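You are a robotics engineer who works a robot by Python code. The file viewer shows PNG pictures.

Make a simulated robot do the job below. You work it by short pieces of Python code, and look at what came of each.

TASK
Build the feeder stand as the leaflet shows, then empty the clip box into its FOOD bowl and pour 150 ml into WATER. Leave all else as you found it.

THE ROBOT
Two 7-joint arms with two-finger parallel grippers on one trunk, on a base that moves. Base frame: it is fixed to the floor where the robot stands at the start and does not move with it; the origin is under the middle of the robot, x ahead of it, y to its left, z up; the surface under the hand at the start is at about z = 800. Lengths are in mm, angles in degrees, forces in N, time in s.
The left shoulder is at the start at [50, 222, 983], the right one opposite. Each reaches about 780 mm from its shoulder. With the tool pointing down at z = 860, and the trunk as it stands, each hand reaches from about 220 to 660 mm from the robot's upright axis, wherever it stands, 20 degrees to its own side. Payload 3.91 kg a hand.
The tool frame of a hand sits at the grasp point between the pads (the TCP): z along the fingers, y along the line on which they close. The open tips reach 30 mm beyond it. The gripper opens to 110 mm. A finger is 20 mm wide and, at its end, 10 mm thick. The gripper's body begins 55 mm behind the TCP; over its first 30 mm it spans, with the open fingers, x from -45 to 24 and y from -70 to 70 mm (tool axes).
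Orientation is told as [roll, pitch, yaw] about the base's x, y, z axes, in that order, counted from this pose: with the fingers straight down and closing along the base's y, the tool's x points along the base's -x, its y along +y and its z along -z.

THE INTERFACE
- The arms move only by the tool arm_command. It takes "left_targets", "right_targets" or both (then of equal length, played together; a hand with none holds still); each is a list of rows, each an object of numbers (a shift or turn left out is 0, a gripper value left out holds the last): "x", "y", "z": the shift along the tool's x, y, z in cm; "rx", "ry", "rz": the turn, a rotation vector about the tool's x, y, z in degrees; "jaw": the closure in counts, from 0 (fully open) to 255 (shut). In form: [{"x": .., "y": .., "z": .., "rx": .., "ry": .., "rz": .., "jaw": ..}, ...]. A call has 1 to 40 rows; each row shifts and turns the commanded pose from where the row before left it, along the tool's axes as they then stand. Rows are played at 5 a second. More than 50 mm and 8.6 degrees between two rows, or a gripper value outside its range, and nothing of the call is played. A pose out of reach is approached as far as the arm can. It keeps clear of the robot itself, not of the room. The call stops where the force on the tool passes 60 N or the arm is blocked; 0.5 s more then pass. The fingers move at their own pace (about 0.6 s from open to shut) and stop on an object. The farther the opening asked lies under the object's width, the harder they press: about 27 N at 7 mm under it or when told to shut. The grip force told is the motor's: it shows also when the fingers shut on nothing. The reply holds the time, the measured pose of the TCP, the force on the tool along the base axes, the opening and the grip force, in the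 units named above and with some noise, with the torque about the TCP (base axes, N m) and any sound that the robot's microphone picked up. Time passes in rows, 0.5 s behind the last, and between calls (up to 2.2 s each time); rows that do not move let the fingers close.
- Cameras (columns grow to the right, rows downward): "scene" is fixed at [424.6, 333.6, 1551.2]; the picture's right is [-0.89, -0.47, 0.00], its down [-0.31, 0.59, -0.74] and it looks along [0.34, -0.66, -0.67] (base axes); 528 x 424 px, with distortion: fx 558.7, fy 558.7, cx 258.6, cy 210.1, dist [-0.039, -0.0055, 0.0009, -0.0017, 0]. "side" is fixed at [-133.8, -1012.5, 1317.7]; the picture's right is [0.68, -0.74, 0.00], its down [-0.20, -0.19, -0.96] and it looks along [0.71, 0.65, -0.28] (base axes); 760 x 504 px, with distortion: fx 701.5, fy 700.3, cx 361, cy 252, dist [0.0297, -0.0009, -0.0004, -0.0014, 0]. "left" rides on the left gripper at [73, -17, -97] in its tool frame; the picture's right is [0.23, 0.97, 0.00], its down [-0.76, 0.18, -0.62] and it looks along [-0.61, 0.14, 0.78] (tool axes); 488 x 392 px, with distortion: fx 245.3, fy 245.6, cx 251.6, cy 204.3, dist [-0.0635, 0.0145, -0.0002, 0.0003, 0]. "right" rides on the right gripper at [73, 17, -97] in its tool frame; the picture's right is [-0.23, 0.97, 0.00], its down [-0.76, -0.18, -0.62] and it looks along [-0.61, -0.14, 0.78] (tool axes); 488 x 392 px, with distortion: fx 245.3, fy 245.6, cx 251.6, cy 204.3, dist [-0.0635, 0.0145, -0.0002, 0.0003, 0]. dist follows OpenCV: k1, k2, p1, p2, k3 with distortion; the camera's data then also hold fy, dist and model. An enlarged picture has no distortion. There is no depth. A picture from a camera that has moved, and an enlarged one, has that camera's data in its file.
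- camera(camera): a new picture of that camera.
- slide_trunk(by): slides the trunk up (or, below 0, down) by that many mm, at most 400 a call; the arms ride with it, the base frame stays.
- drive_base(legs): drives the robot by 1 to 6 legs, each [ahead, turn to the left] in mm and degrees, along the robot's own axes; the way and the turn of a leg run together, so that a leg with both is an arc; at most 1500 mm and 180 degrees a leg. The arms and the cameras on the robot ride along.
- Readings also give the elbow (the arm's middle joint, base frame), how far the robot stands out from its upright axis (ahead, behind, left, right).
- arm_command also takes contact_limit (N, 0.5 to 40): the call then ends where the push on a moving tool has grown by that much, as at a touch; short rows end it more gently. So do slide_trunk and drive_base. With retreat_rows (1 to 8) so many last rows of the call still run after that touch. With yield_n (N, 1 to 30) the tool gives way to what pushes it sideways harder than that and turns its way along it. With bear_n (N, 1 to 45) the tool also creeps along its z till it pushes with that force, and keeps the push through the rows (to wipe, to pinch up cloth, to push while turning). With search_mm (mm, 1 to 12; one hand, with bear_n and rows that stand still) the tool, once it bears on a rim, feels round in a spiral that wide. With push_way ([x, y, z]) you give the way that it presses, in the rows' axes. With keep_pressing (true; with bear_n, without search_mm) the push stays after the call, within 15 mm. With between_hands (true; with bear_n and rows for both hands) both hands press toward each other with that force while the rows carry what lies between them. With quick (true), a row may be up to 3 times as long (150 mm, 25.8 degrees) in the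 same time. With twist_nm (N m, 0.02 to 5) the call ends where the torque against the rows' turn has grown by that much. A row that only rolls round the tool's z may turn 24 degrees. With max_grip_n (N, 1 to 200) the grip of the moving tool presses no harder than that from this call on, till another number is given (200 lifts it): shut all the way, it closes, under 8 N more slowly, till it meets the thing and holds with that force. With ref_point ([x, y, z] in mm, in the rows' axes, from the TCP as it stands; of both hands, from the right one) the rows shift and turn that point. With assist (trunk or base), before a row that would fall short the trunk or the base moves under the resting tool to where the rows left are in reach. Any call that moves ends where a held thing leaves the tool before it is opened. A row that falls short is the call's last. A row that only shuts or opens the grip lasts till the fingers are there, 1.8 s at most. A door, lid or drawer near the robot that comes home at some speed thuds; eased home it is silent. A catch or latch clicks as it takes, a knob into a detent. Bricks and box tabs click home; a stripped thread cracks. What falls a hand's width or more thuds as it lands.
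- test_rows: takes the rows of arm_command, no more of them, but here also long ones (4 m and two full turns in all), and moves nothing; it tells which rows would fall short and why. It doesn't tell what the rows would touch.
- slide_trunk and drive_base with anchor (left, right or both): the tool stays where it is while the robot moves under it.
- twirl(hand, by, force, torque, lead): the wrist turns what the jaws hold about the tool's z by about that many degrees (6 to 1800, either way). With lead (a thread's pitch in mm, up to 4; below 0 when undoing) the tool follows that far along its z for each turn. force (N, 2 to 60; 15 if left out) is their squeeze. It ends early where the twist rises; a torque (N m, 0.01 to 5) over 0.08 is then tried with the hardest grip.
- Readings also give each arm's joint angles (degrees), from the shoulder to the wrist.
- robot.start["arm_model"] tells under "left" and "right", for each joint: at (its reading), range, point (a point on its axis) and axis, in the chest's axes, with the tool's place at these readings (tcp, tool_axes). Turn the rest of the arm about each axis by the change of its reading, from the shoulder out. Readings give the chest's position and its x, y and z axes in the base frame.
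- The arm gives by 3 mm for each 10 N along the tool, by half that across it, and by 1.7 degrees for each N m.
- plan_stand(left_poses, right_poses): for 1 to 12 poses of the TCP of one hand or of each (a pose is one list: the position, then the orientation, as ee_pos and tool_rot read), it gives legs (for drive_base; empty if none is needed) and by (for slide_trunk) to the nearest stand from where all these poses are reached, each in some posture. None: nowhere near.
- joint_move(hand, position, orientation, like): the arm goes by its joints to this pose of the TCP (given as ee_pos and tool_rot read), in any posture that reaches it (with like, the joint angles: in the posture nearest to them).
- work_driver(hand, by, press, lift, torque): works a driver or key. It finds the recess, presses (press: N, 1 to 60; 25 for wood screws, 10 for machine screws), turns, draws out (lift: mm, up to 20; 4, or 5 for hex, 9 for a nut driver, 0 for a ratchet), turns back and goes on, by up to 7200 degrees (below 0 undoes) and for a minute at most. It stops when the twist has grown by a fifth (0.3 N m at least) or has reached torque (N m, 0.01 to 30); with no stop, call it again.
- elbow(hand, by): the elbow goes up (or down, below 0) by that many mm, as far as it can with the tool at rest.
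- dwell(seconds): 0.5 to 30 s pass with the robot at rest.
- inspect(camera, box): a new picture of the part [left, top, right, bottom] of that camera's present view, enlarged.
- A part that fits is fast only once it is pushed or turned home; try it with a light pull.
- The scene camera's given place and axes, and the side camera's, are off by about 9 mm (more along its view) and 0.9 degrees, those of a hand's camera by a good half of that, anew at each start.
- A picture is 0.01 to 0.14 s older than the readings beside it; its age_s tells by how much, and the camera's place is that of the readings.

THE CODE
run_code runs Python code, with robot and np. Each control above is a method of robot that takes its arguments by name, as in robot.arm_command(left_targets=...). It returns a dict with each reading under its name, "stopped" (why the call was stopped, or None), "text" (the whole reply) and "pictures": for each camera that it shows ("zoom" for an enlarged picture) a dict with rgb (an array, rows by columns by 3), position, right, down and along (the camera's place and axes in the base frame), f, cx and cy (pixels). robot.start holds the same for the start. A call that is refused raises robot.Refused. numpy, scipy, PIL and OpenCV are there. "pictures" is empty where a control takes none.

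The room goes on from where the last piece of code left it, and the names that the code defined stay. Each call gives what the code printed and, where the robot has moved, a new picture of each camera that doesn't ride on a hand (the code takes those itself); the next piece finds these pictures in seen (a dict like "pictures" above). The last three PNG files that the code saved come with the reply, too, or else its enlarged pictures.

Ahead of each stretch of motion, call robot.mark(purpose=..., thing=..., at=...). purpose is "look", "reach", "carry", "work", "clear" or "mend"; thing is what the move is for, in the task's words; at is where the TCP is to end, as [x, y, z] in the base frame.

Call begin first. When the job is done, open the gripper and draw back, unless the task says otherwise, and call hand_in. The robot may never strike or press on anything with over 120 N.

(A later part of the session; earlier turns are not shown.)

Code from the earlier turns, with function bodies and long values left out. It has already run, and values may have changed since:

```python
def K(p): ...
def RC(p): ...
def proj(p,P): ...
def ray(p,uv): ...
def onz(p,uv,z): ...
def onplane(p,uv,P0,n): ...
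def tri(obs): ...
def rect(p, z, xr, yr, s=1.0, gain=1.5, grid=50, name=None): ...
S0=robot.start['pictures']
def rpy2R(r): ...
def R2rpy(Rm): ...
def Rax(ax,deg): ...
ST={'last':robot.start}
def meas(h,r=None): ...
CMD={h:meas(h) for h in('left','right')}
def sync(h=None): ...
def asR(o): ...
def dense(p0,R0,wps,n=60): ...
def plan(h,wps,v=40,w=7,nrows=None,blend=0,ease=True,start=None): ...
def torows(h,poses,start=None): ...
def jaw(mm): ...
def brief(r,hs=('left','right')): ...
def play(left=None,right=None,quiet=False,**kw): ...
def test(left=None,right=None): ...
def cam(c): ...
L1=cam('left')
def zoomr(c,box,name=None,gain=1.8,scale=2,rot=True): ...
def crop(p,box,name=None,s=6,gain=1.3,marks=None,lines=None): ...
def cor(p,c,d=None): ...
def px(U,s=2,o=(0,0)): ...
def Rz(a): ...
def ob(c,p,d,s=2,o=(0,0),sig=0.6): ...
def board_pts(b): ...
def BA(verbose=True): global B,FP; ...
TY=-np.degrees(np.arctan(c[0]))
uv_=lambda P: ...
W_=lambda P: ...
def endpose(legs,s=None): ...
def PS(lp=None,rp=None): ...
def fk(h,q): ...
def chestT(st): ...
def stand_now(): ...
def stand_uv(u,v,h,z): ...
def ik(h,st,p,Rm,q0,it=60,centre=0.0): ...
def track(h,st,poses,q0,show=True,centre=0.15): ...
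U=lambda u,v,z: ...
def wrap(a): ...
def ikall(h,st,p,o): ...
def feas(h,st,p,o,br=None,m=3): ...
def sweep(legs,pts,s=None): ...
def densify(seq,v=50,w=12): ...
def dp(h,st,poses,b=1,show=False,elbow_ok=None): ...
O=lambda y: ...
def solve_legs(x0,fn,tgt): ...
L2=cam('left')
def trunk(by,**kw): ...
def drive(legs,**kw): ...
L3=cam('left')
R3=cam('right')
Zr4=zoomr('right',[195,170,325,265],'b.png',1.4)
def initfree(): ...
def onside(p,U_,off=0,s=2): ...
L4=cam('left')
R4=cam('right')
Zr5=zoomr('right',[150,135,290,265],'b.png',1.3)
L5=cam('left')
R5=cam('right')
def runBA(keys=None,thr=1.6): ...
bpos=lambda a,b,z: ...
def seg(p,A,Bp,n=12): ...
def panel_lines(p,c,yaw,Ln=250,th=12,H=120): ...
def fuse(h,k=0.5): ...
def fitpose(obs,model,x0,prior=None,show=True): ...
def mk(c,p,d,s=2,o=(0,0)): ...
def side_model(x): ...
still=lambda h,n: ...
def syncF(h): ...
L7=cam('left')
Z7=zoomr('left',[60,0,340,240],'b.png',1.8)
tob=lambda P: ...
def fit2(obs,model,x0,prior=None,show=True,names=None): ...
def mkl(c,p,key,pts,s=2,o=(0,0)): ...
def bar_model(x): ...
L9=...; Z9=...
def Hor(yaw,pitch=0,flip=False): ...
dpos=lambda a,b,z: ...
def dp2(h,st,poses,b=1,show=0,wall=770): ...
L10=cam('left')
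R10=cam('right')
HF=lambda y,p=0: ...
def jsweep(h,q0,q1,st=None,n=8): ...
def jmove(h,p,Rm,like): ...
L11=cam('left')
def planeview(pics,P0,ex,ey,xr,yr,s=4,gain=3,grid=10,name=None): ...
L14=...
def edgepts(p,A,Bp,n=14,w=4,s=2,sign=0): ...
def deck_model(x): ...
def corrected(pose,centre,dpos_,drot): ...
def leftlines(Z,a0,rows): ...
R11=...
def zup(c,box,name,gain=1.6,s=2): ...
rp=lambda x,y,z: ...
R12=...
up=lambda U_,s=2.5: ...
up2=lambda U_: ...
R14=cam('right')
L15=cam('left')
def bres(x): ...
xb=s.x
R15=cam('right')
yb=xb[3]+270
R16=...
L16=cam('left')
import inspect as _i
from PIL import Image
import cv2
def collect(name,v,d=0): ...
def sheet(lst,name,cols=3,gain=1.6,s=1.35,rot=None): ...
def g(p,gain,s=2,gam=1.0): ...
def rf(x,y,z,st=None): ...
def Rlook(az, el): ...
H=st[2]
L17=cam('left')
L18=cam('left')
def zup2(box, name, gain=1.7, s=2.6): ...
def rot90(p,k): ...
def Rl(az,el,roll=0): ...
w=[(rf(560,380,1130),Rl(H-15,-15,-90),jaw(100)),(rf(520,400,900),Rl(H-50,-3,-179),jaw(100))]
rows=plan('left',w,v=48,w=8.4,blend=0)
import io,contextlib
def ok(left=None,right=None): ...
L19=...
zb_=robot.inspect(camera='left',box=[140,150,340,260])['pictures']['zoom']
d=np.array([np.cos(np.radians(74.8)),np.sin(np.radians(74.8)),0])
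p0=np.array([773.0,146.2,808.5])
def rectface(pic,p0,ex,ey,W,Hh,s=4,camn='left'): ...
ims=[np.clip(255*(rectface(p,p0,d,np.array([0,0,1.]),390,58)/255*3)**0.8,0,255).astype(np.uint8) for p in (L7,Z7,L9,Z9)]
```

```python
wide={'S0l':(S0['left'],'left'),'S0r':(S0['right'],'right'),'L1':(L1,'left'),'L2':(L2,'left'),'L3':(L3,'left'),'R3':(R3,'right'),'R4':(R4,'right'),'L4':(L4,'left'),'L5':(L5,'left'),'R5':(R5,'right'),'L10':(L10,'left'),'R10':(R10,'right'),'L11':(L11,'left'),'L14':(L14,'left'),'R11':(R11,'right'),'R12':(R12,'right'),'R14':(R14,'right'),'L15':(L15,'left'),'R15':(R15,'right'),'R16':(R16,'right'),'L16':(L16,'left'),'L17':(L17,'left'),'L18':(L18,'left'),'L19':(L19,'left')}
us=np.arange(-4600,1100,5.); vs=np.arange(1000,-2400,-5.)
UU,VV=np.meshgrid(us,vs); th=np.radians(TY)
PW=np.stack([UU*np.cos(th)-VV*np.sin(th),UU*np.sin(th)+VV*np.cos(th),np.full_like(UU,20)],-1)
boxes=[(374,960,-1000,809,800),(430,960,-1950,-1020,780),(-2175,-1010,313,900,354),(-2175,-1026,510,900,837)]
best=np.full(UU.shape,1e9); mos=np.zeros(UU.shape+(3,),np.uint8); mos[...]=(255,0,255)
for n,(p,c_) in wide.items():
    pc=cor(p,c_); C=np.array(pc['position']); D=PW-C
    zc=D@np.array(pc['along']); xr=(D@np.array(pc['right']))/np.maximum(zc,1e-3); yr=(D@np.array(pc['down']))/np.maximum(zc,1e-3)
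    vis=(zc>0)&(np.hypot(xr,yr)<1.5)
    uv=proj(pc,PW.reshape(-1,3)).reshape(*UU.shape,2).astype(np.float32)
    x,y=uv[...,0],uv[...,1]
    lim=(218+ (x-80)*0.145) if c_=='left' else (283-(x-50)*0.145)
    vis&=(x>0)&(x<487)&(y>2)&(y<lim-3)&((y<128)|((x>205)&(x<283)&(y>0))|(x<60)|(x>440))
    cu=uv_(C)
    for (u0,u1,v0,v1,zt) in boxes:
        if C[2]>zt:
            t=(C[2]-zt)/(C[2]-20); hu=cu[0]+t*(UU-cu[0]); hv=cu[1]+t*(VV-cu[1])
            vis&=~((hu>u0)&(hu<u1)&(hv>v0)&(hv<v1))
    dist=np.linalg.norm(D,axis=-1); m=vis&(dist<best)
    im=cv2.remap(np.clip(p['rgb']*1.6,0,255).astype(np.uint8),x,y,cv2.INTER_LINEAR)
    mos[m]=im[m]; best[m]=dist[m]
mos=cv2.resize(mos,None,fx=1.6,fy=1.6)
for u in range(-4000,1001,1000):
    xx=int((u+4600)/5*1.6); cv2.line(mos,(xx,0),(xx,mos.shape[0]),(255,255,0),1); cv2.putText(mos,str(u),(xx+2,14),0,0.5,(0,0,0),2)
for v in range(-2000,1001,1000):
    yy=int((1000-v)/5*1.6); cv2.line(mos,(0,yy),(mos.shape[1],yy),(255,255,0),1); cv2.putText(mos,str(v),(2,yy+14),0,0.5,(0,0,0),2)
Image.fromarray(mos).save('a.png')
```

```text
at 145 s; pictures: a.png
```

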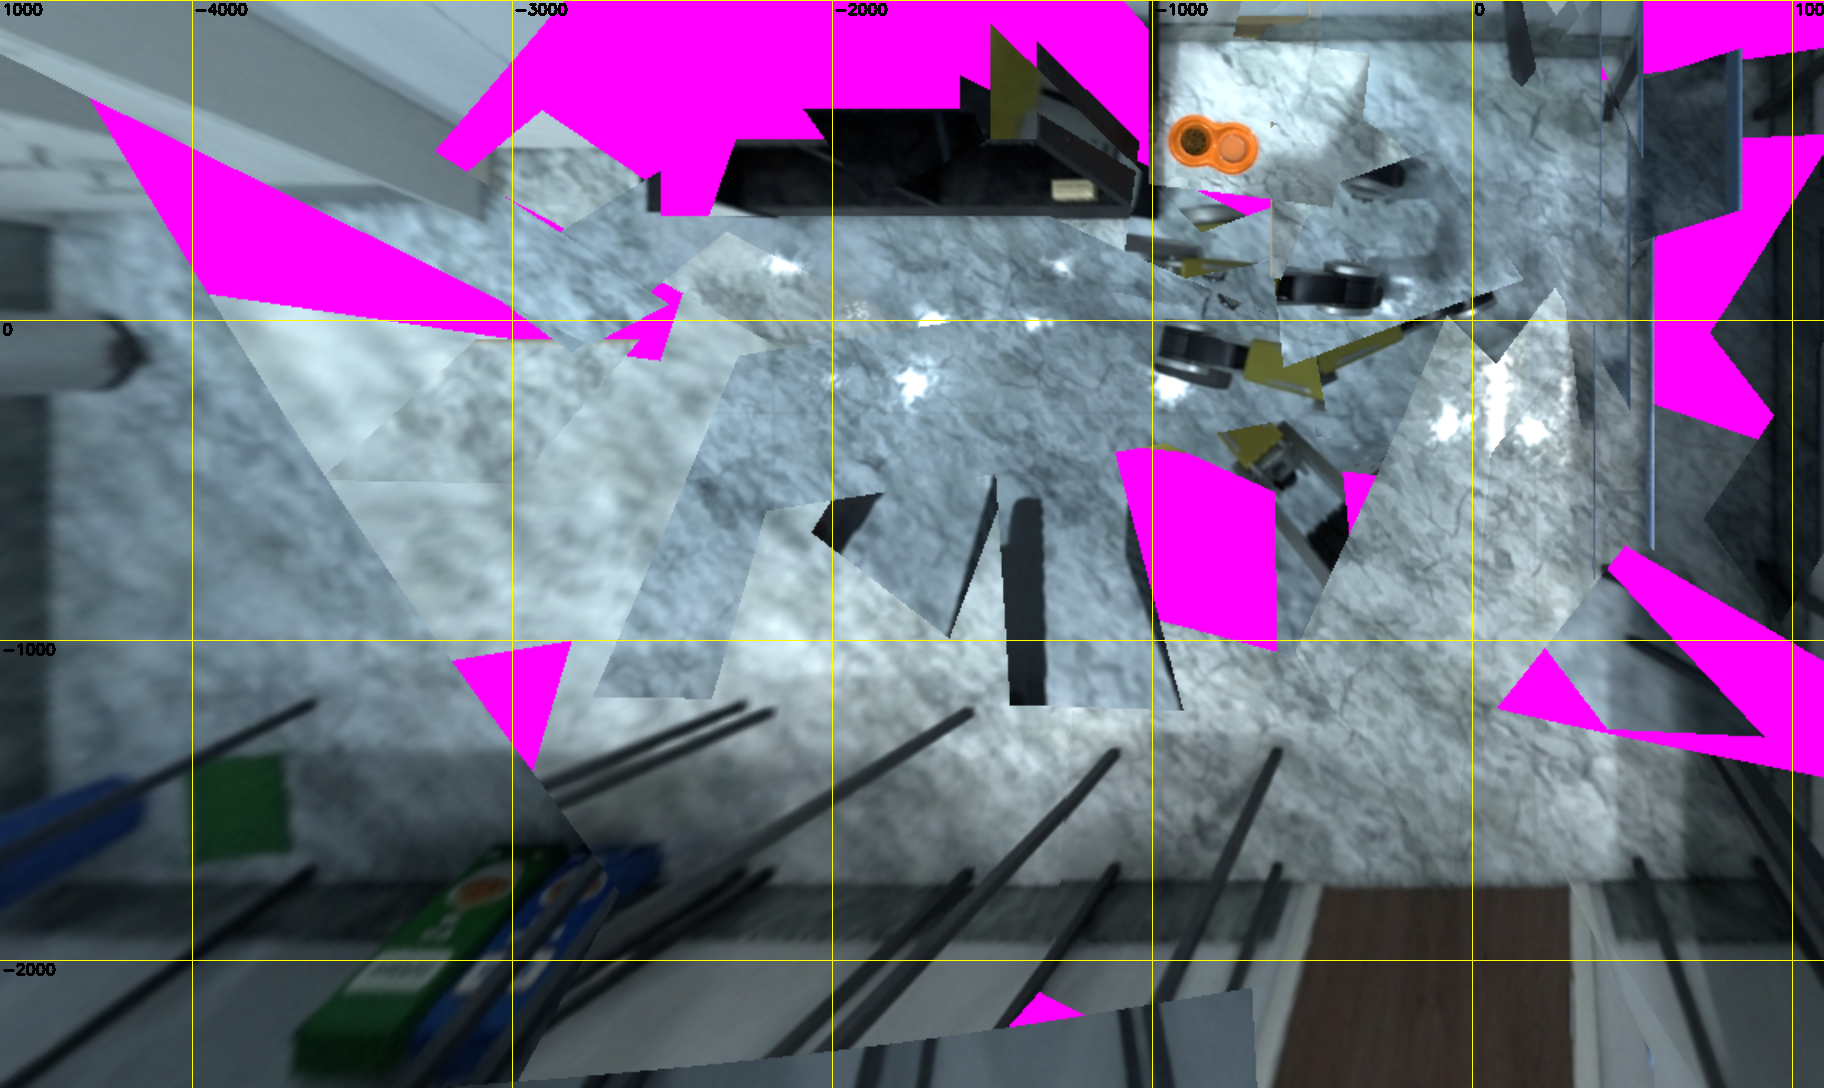

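```python
print(xb,yb)
pr=cam('right'); pc=cor(pr,'right')
ax=np.array([np.cos(np.radians(-19.9)),np.sin(np.radians(-19.9)),0]); cb=np.array([-916.2,962.3,888.])
im=g(pr,1.3,3.4).copy()
for s_ in (-1,1):
    t=np.radians(np.arange(0,360,10)); P=cb+s_*61*ax+50*np.stack([np.cos(t),np.sin(t),0*t],1)
    for q in proj(pc,P): cv2.circle(im,(int((q[0]+.5)*3.4),int((q[1]+.5)*3.4)),2,(0,0,255),-1)
Image.fromarray(im[:800,300:1450]).save('a.png')
wl=[(rf(540,350,1130),Rl(H-20,-15,-90),jaw(70)),(rf(470,270,1280),Rl(H-10,-28,0),jaw(70))]
rl=plan('left',wl,v=48,w=8.4); print(len(rl))
rr=plan('right',[(cb+[0,0,60],O(yb),jaw(55)),(cb+[0,0,0],O(yb),jaw(55))],v=20,w=5); print(len(rr))
ok(left=rl); ok(right=rr)
print(ST['last']["right joints allow a turn about the tool's z of"] if "right joints allow a turn about the tool's z of" in ST['last'] else '')
```

```text
[-916.2  962.3  888.4  -19.9   61.    50.1   53.6] 250.07776344400298
23
9
every row is in reach
every row is in reach
at 145 s; pictures: scene, side, a.png
```

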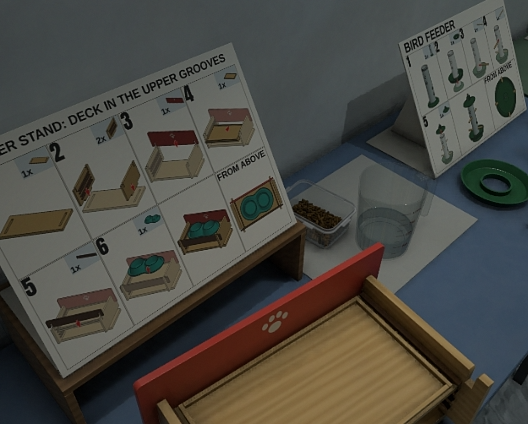

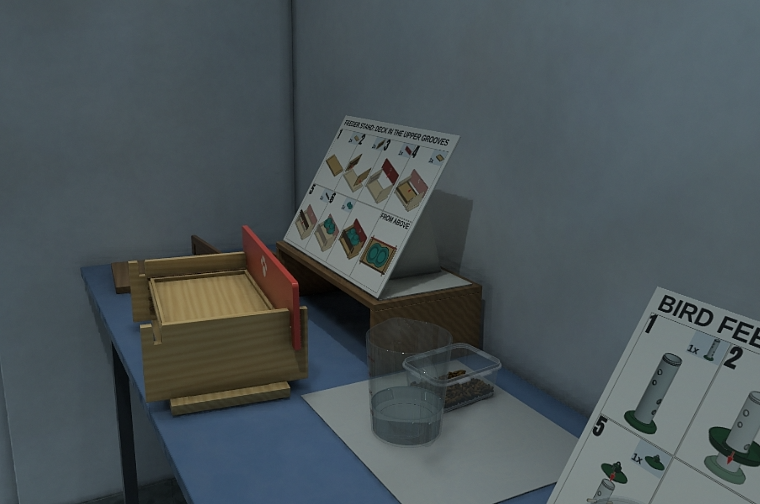

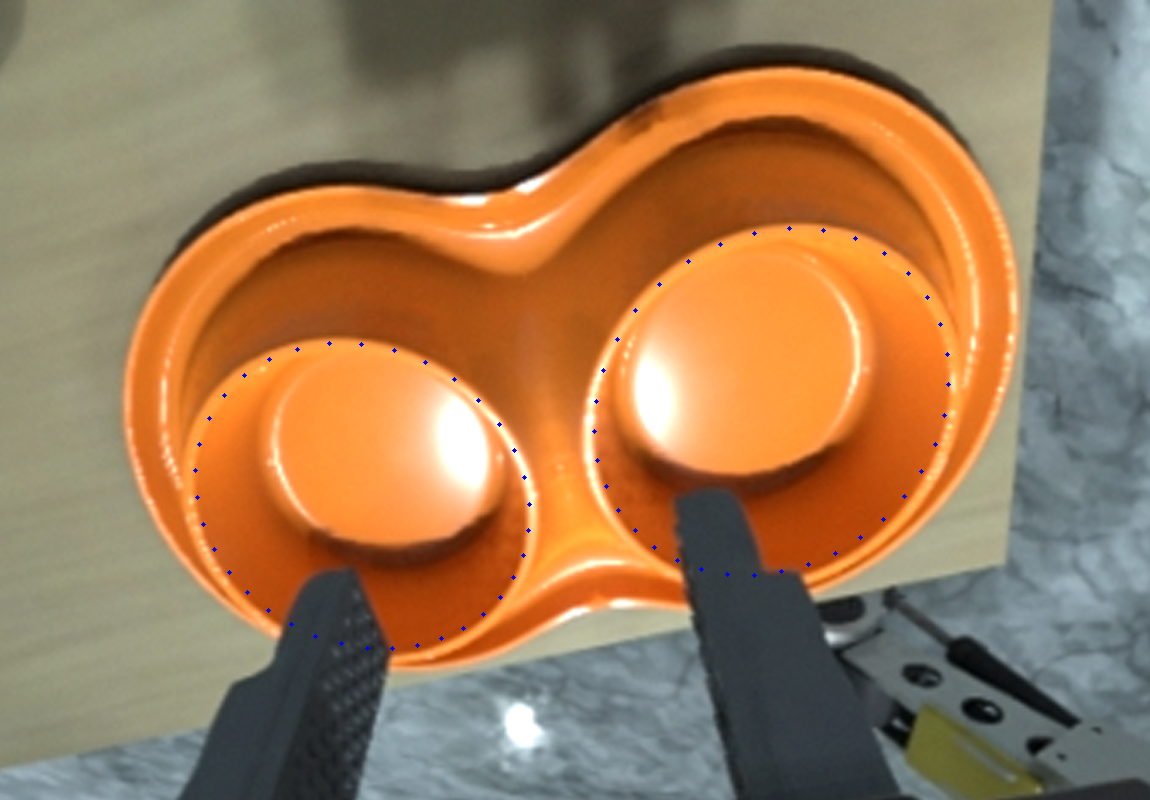

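```python
from scipy.optimize import least_squares
def omask(p):
    im=cv2.resize(p['rgb'],None,fx=4,fy=4,interpolation=cv2.INTER_CUBIC).astype(float)
    s=(im[...,0]-im[...,2])/(im[...,0]+8)
    m=(s>0.5).astype(np.uint8); m=cv2.morphologyEx(m,cv2.MORPH_OPEN,np.ones((3,3)))
    cs,_=cv2.findContours(m,cv2.RETR_EXTERNAL,cv2.CHAIN_APPROX_NONE)
    c_=max(cs,key=cv2.contourArea)[:,0,:].astype(float)
    return (c_+.5)/4-.5
ay=np.array([-ax[1],ax[0],0])
import matplotlib; matplotlib.use('Agg'); import matplotlib.pyplot as plt
fig,axs=plt.subplots(3,1,figsize=(12,18))
for a_,z in zip(axs,(843,850,857)):
    for p,cn,col in ((pr,'right','r'),(R14,'right','b'),(R15,'right','g')):
        pc=cor(p,cn); C=omask(p)[::6]
        P=np.array([onz(pc,q,z) for q in C])-cb
        a_.plot(P@ax,P@ay,col+'.',ms=2)
    a_.set_aspect('equal'); a_.set_xlim(-170,170); a_.set_ylim(-105,105); a_.set_title(str(z)); a_.set_xticks(np.arange(-160,161,20)); a_.set_yticks(np.arange(-100,101,20)); a_.grid()
plt.tight_layout(); plt.savefig('a.png',dpi=75); plt.close()
```

```text
Traceback (most recent call last):
  File "code115", line 10, in <module>
    import matplotlib; matplotlib.use('Agg'); import matplotlib.pyplot as plt
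    ^^^^^^^^^^^^^^^^^
ModuleNotFoundError: No module named 'matplotlib'
at 145 s; pictures: none, as the robot has not moved
```

```python
def plotpts(sets,xr,yr,s=3,grid=20,title=''):
    W=int((xr[1]-xr[0])*s); Hh=int((yr[1]-yr[0])*s); im=np.full((Hh,W,3),255,np.uint8)
    f=lambda x,y:(int(round((x-xr[0])*s)),int(round((yr[1]-y)*s)))
    for x in np.arange(np.ceil(xr[0]/grid)*grid,xr[1],grid):
        cv2.line(im,f(x,yr[0]),f(x,yr[1]),(210,210,210),1); cv2.putText(im,str(int(x)),(f(x,0)[0]+1,Hh-4),0,0.4,(0,0,0),1)
    for y in np.arange(np.ceil(yr[0]/grid)*grid,yr[1],grid):
        cv2.line(im,f(xr[0],y),f(xr[1],y),(210,210,210),1); cv2.putText(im,str(int(y)),(1,f(0,y)[1]-2),0,0.4,(0,0,0),1)
    for X,col in sets:
        for x,y in X:
            if xr[0]<x<xr[1] and yr[0]<y<yr[1]: cv2.circle(im,f(x,y),1,col,-1)
    cv2.putText(im,title,(40,20),0,0.6,(0,0,0),2); return im
ims=[]
for z in (838,845,852,859):
    sets=[]
    for p,cn,col in ((pr,'right',(255,0,0)),(R14,'right',(0,0,255)),(R15,'right',(0,160,0))):
        pc=cor(p,cn); C=omask(p)[::6]
        P=np.array([onz(pc,q,z) for q in C])-cb
        sets.append((np.stack([P@ax,P@ay],1),col))
    ims.append(plotpts(sets,(-165,165),(-105,105),s=2.8,title=str(z)))
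Image.fromarray(np.vstack([np.hstack(ims[:2]),np.hstack(ims[2:])])).save('a.png')
```

```text
Traceback (most recent call last):
  File "code116", line 19, in <module>
    ims.append(plotpts(sets,(-165,165),(-105,105),s=2.8,title=str(z)))
               ~~~~~~~^^^^^^^^^^^^^^^^^^^^^^^^^^^^^^^^^^^^^^^^^^^^^^^
  File "code116", line 10, in plotpts
    if xr[0]<x<xr[1] and yr[0]<y<yr[1]: cv2.circle(im,f(x,y),1,col,-1)
                                                      ~^^^^^
  File "code116", line 3, in <lambda>
    f=lambda x,y:(int(round((x-xr[0])*s)),int(round((yr[1]-y)*s)))
                      ~~~~~^^^^^^^^^^^^^
TypeError: type numpy.ndarray doesn't define __round__ method
at 145 s; pictures: none, as the robot has not moved
```

```python
ims=[]
for z in (838,845,852,859):
    sets=[]
    for p,cn,col in ((pr,'right',(255,0,0)),(R14,'right',(0,0,255)),(R15,'right',(0,160,0))):
        pc=cor(p,cn); C=omask(p)[::6]
        P=np.array([np.ravel(onz(pc,q,z)) for q in C])-cb
        sets.append((np.stack([P@ax,P@ay],1),col))
    ims.append(plotpts(sets,(-165,165),(-105,105),s=2.8,title=str(z)))
Image.fromarray(np.vstack([np.hstack(ims[:2]),np.hstack(ims[2:])])).save('a.png')
```

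```text
at 145 s; pictures: a.png
```

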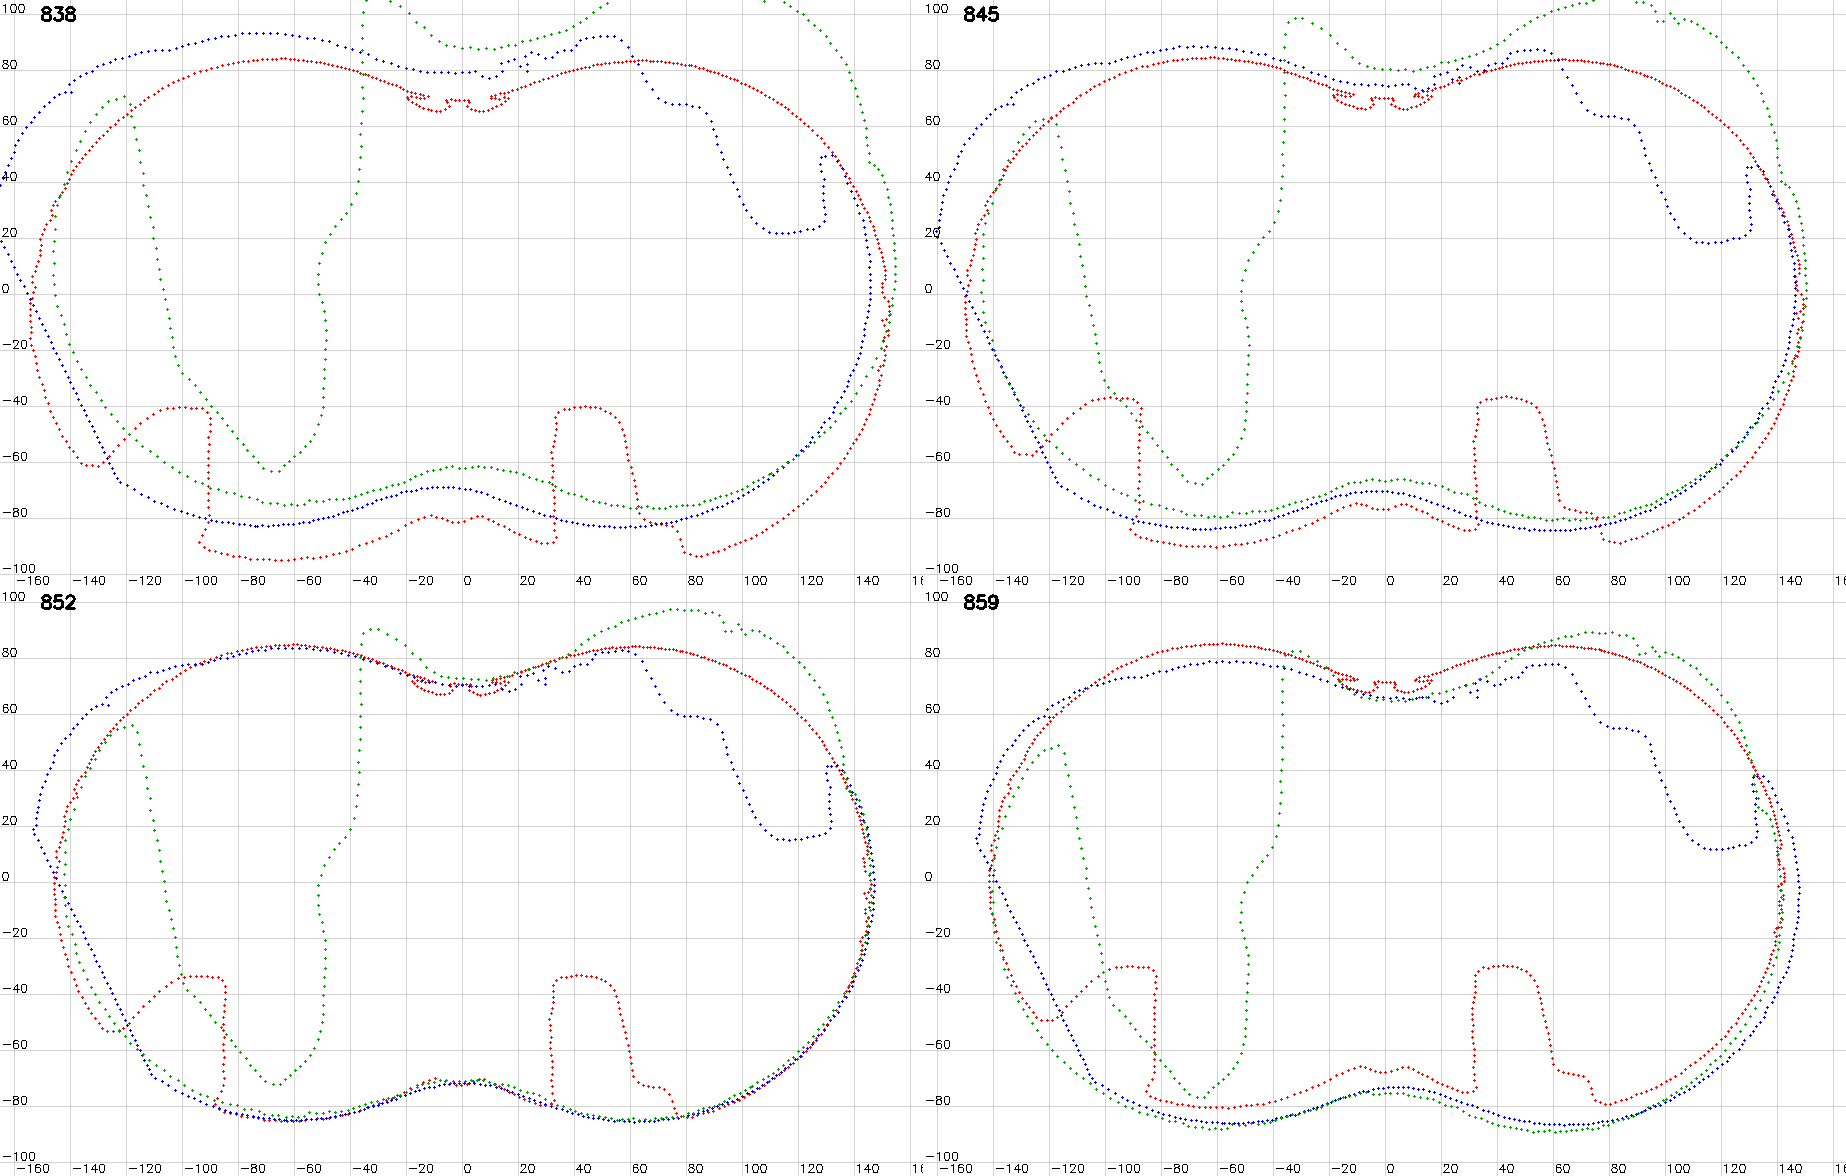

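```python
def pad(rows,n):
    rows=list(rows)
    while len(rows)<n: rows.append(rows[-1])
    return rows
rl=plan('left',[wl[0]],v=48,w=8.4)
rr=plan('right',[(cb+[0,0,50],O(yb),jaw(55)),(cb+[0,0,-2],O(yb),jaw(55))],v=20,w=5)
print(len(rl),len(rr),rr[-1])
p_,R_,j_=rr[-1]
rr=rr+[(p_,R_,jaw(45)),(p_,R_,255),(p_,R_,255),(p_,R_,255)]
n=max(len(rl),len(rr)); rl=plan('left',[wl[0]],v=48,w=8.4,nrows=n); rr=pad(rr,n)
if ok(left=rl,right=rr):
    robot.mark(purpose='reach',thing='double bowl',at=(cb+[0,0,-2]).tolist())
    r=play(left=rl,right=rr)
    R17=cam('right'); Image.fromarray(g(R17,1.3,3)).save('a.png')
```

```text
12 9 (array([-916.2,  962.3,  886. ]), array([[ 0.3,  0.9,  0. ],
       [ 0.9, -0.3,  0. ],
       [ 0. ,  0. , -1. ]]), 127.5)
every row is in reach
t 148.2 stopped: None base [-842.8, 329.6, 148.0] chest z 1130.1
  left [-1485.9, 319.9, 1128.9] [-75.1, 0.3, -142.1] F [0.3, 0.0, 0.2] T [0.0, -0.01, 0.0] w 69.8 0.1 
     q [114.7, 83.2, -107.6, 108.4, -98.7, 21.2, -75.7] elb [-1202.4, -52.7, 1147.7]
  right [-917.5, 962.6, 885.8] [0.1, 0.1, -110.1] F [0.6, -0.5, 0.3] T [0.13, 0.01, -0.01] w 39.5 26.3 
     q [-52.2, 104.2, 33.3, 88.2, 99.7, -70.8, -95.7] elb [-678.3, 828.1, 1166.7]
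   left joints allow a turn about the tool's z of : [90.0, -250.0]
   right joints allow a turn about the tool's z of : [270.0, -70.0]
   stops so far : 1
at 148 s; pictures: scene, side, a.png
```

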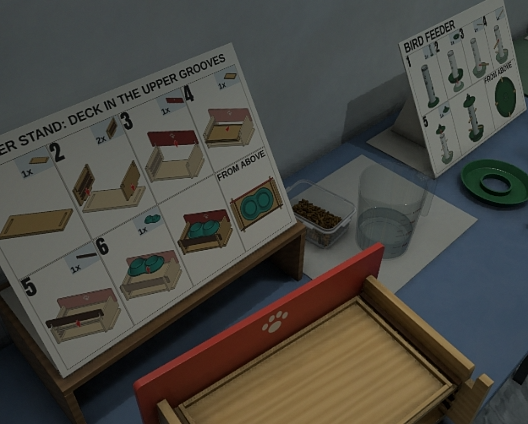

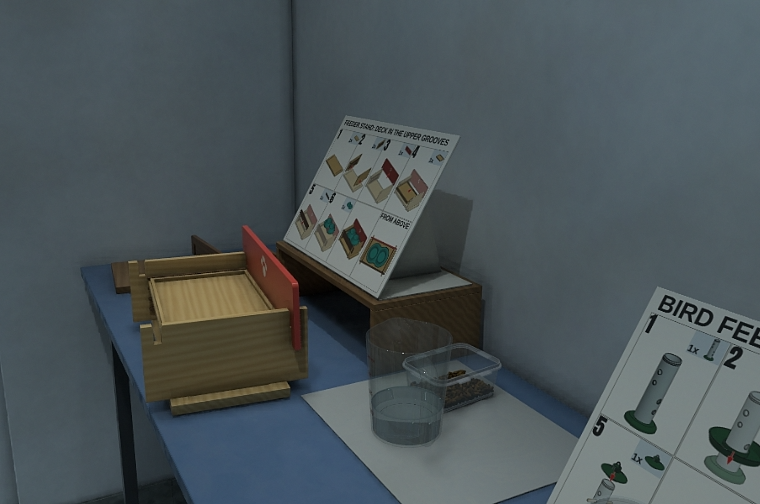

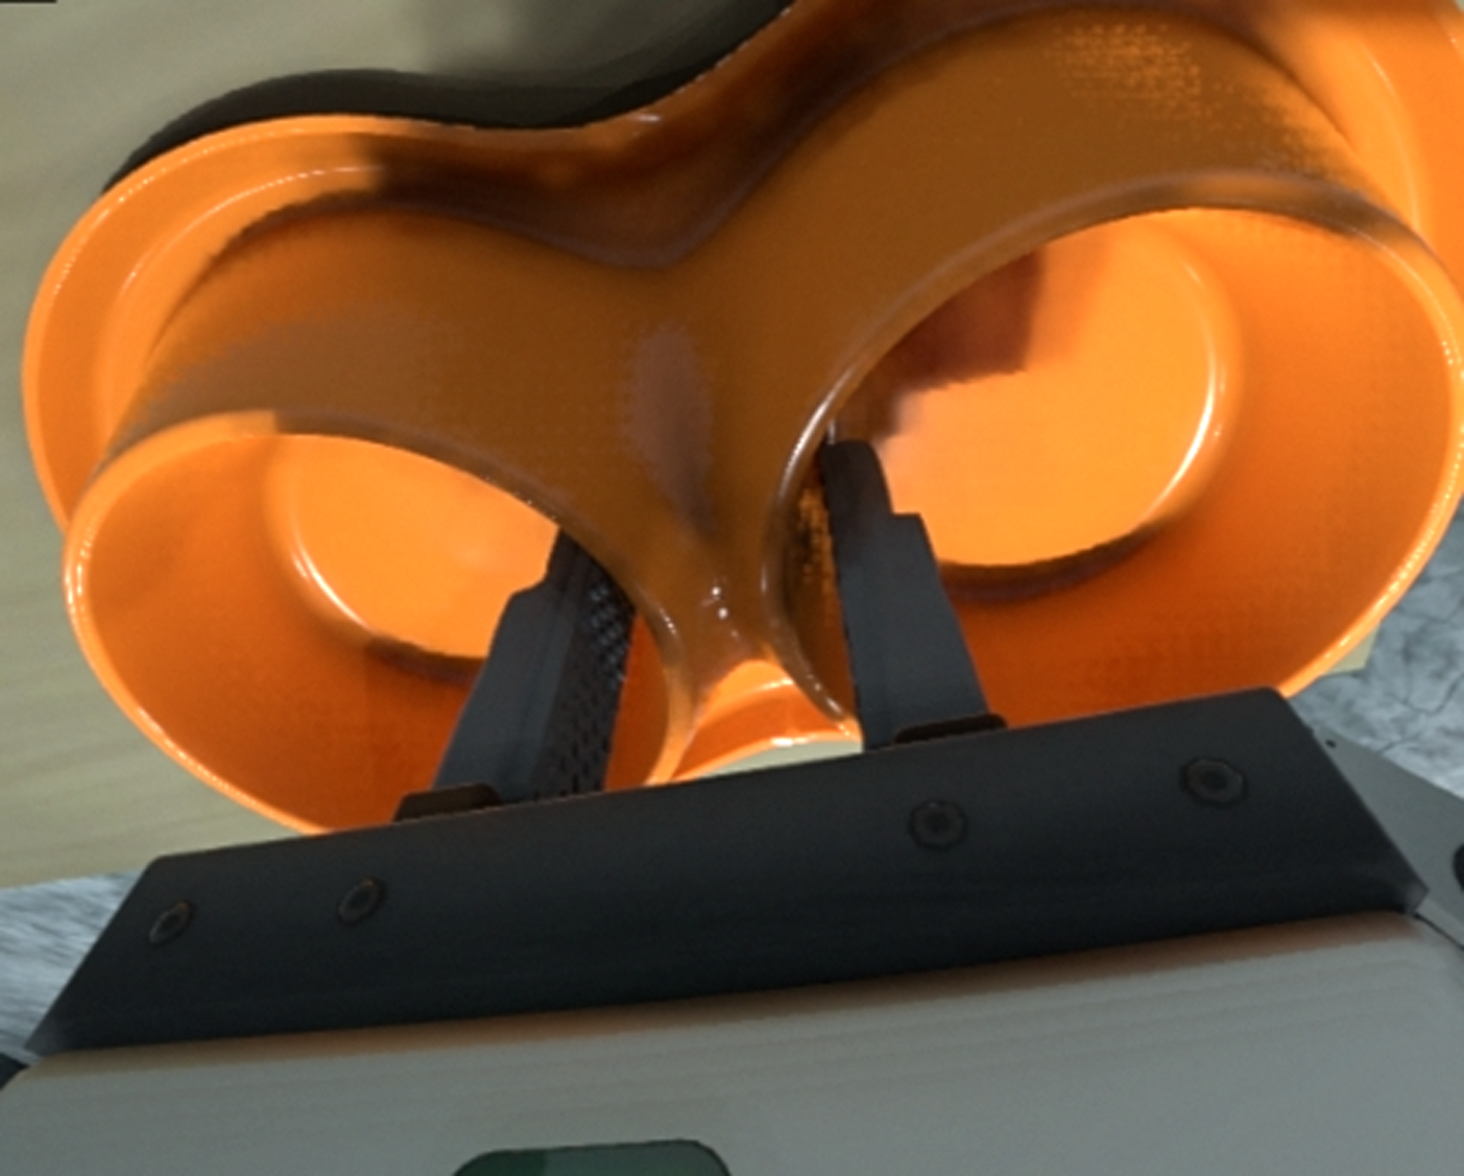

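```python
pg=CMD['right'][0].copy()
rr=plan('right',[(pg+[0,0,45],O(yb),255),(rf(400,-450,1010),O(yb+5),255),(rf(400,-330,1100),O(H+145),255)],v=28,w=5,blend=1)
rl=plan('left',[wl[1]],v=48,w=8.4,nrows=len(rr))
print(len(rr),len(rl)); print(np.round([x[0]-pg for x in rr[:6]]))
if ok(left=rl,right=rr):
    robot.mark(purpose='carry',thing='double bowl',at=rf(400,-330,1100).tolist())
    r=play(left=rl,right=rr)
    R18=cam('right'); Image.fromarray(g(R18,1.3,3)).save('a.png')
    print(r['stands out'])
```

```text
14 14
[[  0.   0.  15.]
 [ -2.  -3.  42.]
 [ -7. -11.  67.]
 [-15. -23.  91.]
 [-23. -35. 113.]
 [-32. -48. 130.]]
every row is in reach
t 151.6 stopped: None base [-842.7, 329.6, 148.0] chest z 1126.8
  left [-1385.9, 351.8, 1278.6] [-0.5, -62.2, 138.4] F [0.4, 0.7, 0.6] T [-0.01, -0.02, 0.01] w 69.8 0.0 
     q [141.3, 66.8, -99.7, 111.9, -94.8, 67.2, -139.6] elb [-1218.8, -14.9, 1229.5]
  right [-1007.1, 819.4, 1099.1] [0.1, 0.1, -67.1] F [-0.1, -0.3, -1.8] T [0.03, 0.01, -0.02] w 39.5 26.8 
     q [-32.8, 120.7, 47.7, 102.0, 117.0, -94.5, -111.7] elb [-719.7, 809.1, 1257.9]
   left joints allow a turn about the tool's z of : [30.0, -310.0]
   right joints allow a turn about the tool's z of : [300.0, -60.0]
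   stops so far : 1
[511.0, 293.0, 553.0, 543.0]
at 152 s; pictures: scene, side, a.png
```

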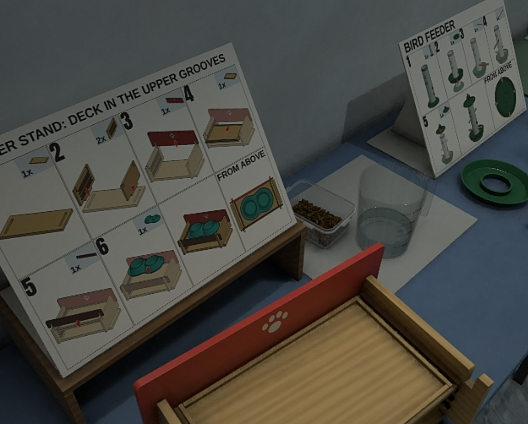

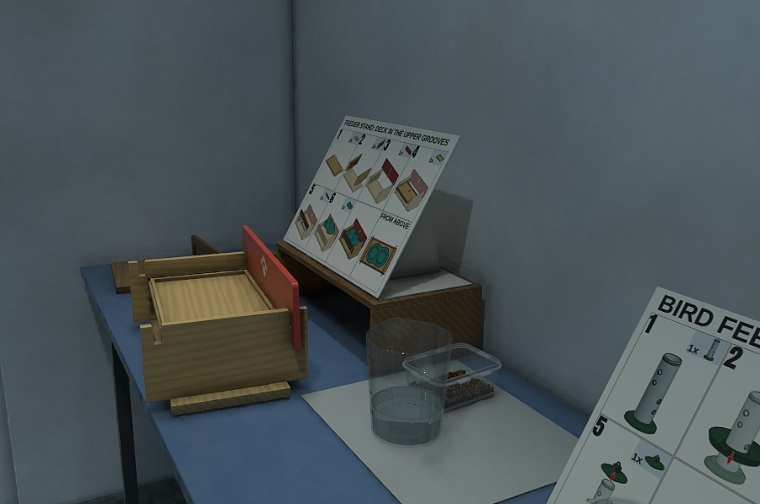

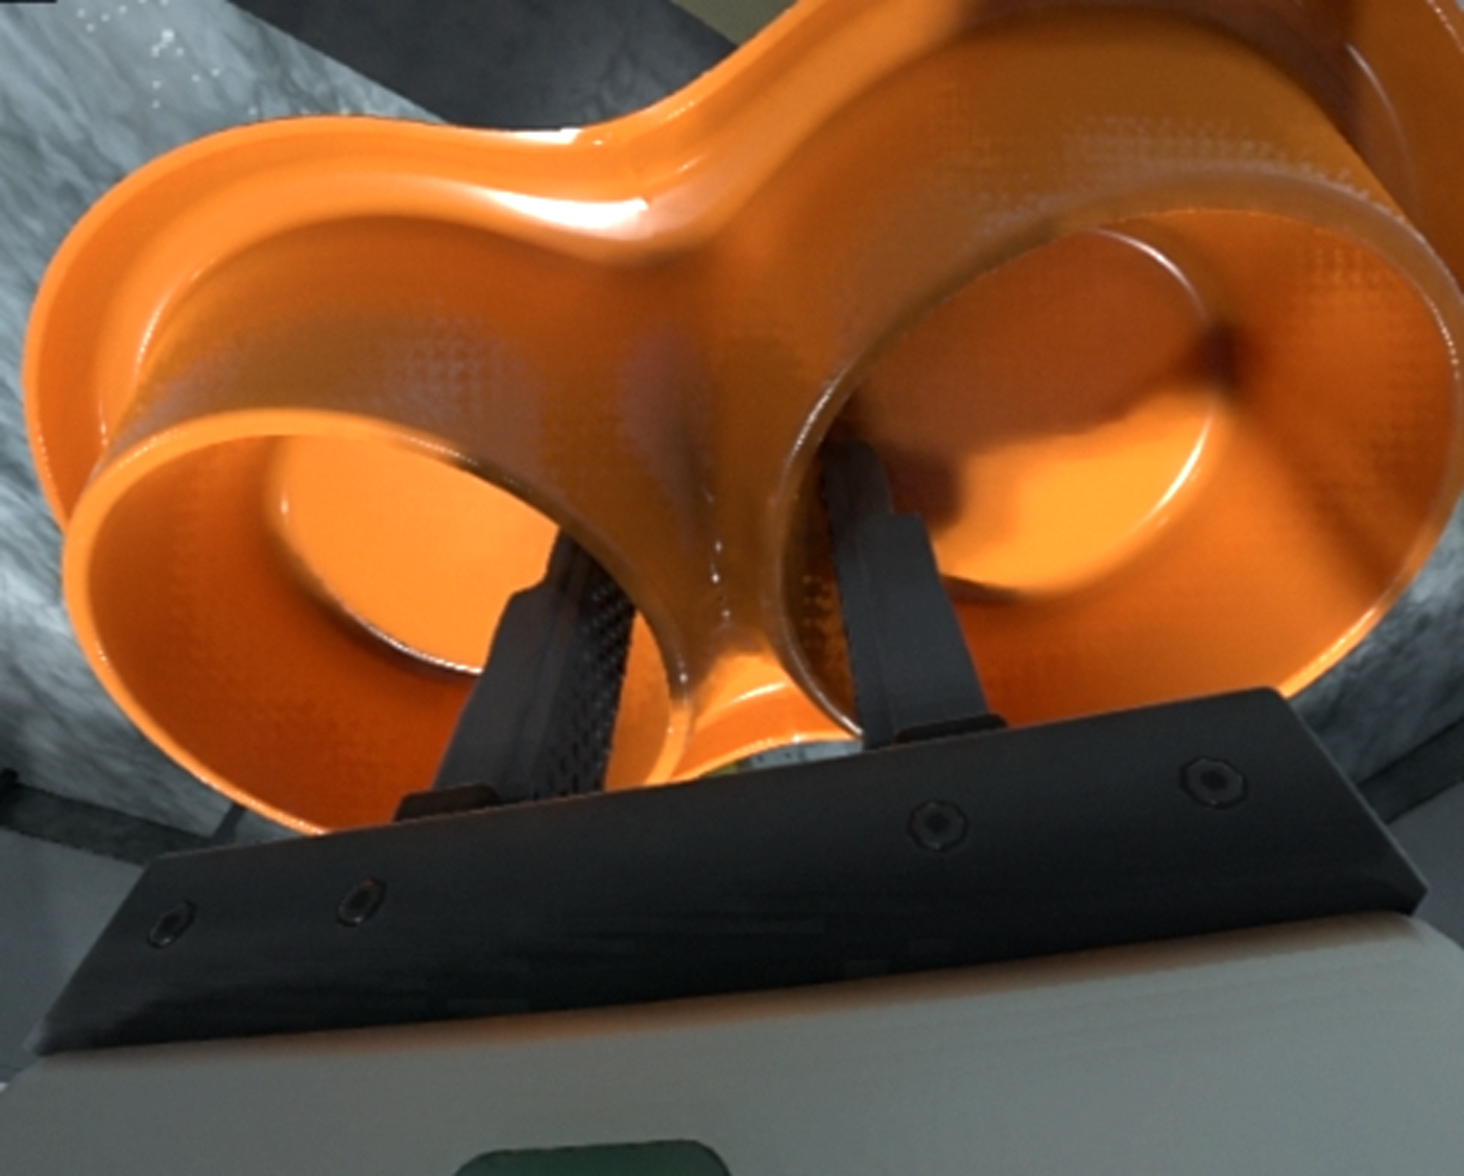

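```python
Bs=robot.inspect(camera='scene',box=[280,165,370,255])['pictures']['zoom']
Bd=robot.inspect(camera='side',box=[385,335,515,420])['pictures']['zoom']
Image.fromarray(g(Bs,2.4,2.6,0.9)).save('a.png'); Image.fromarray(g(Bd,2.4,2,0.9)).save('b.png')
Image.fromarray(np.hstack([g(Zr4,1.2,2),g(Zr5,1.2,2)])).save('c.png')
print(Bs['rgb'].shape,Bd['rgb'].shape)
```

```text
(425, 528, 3) (505, 760, 3)
at 152 s; pictures: a.png, b.png, c.png
```

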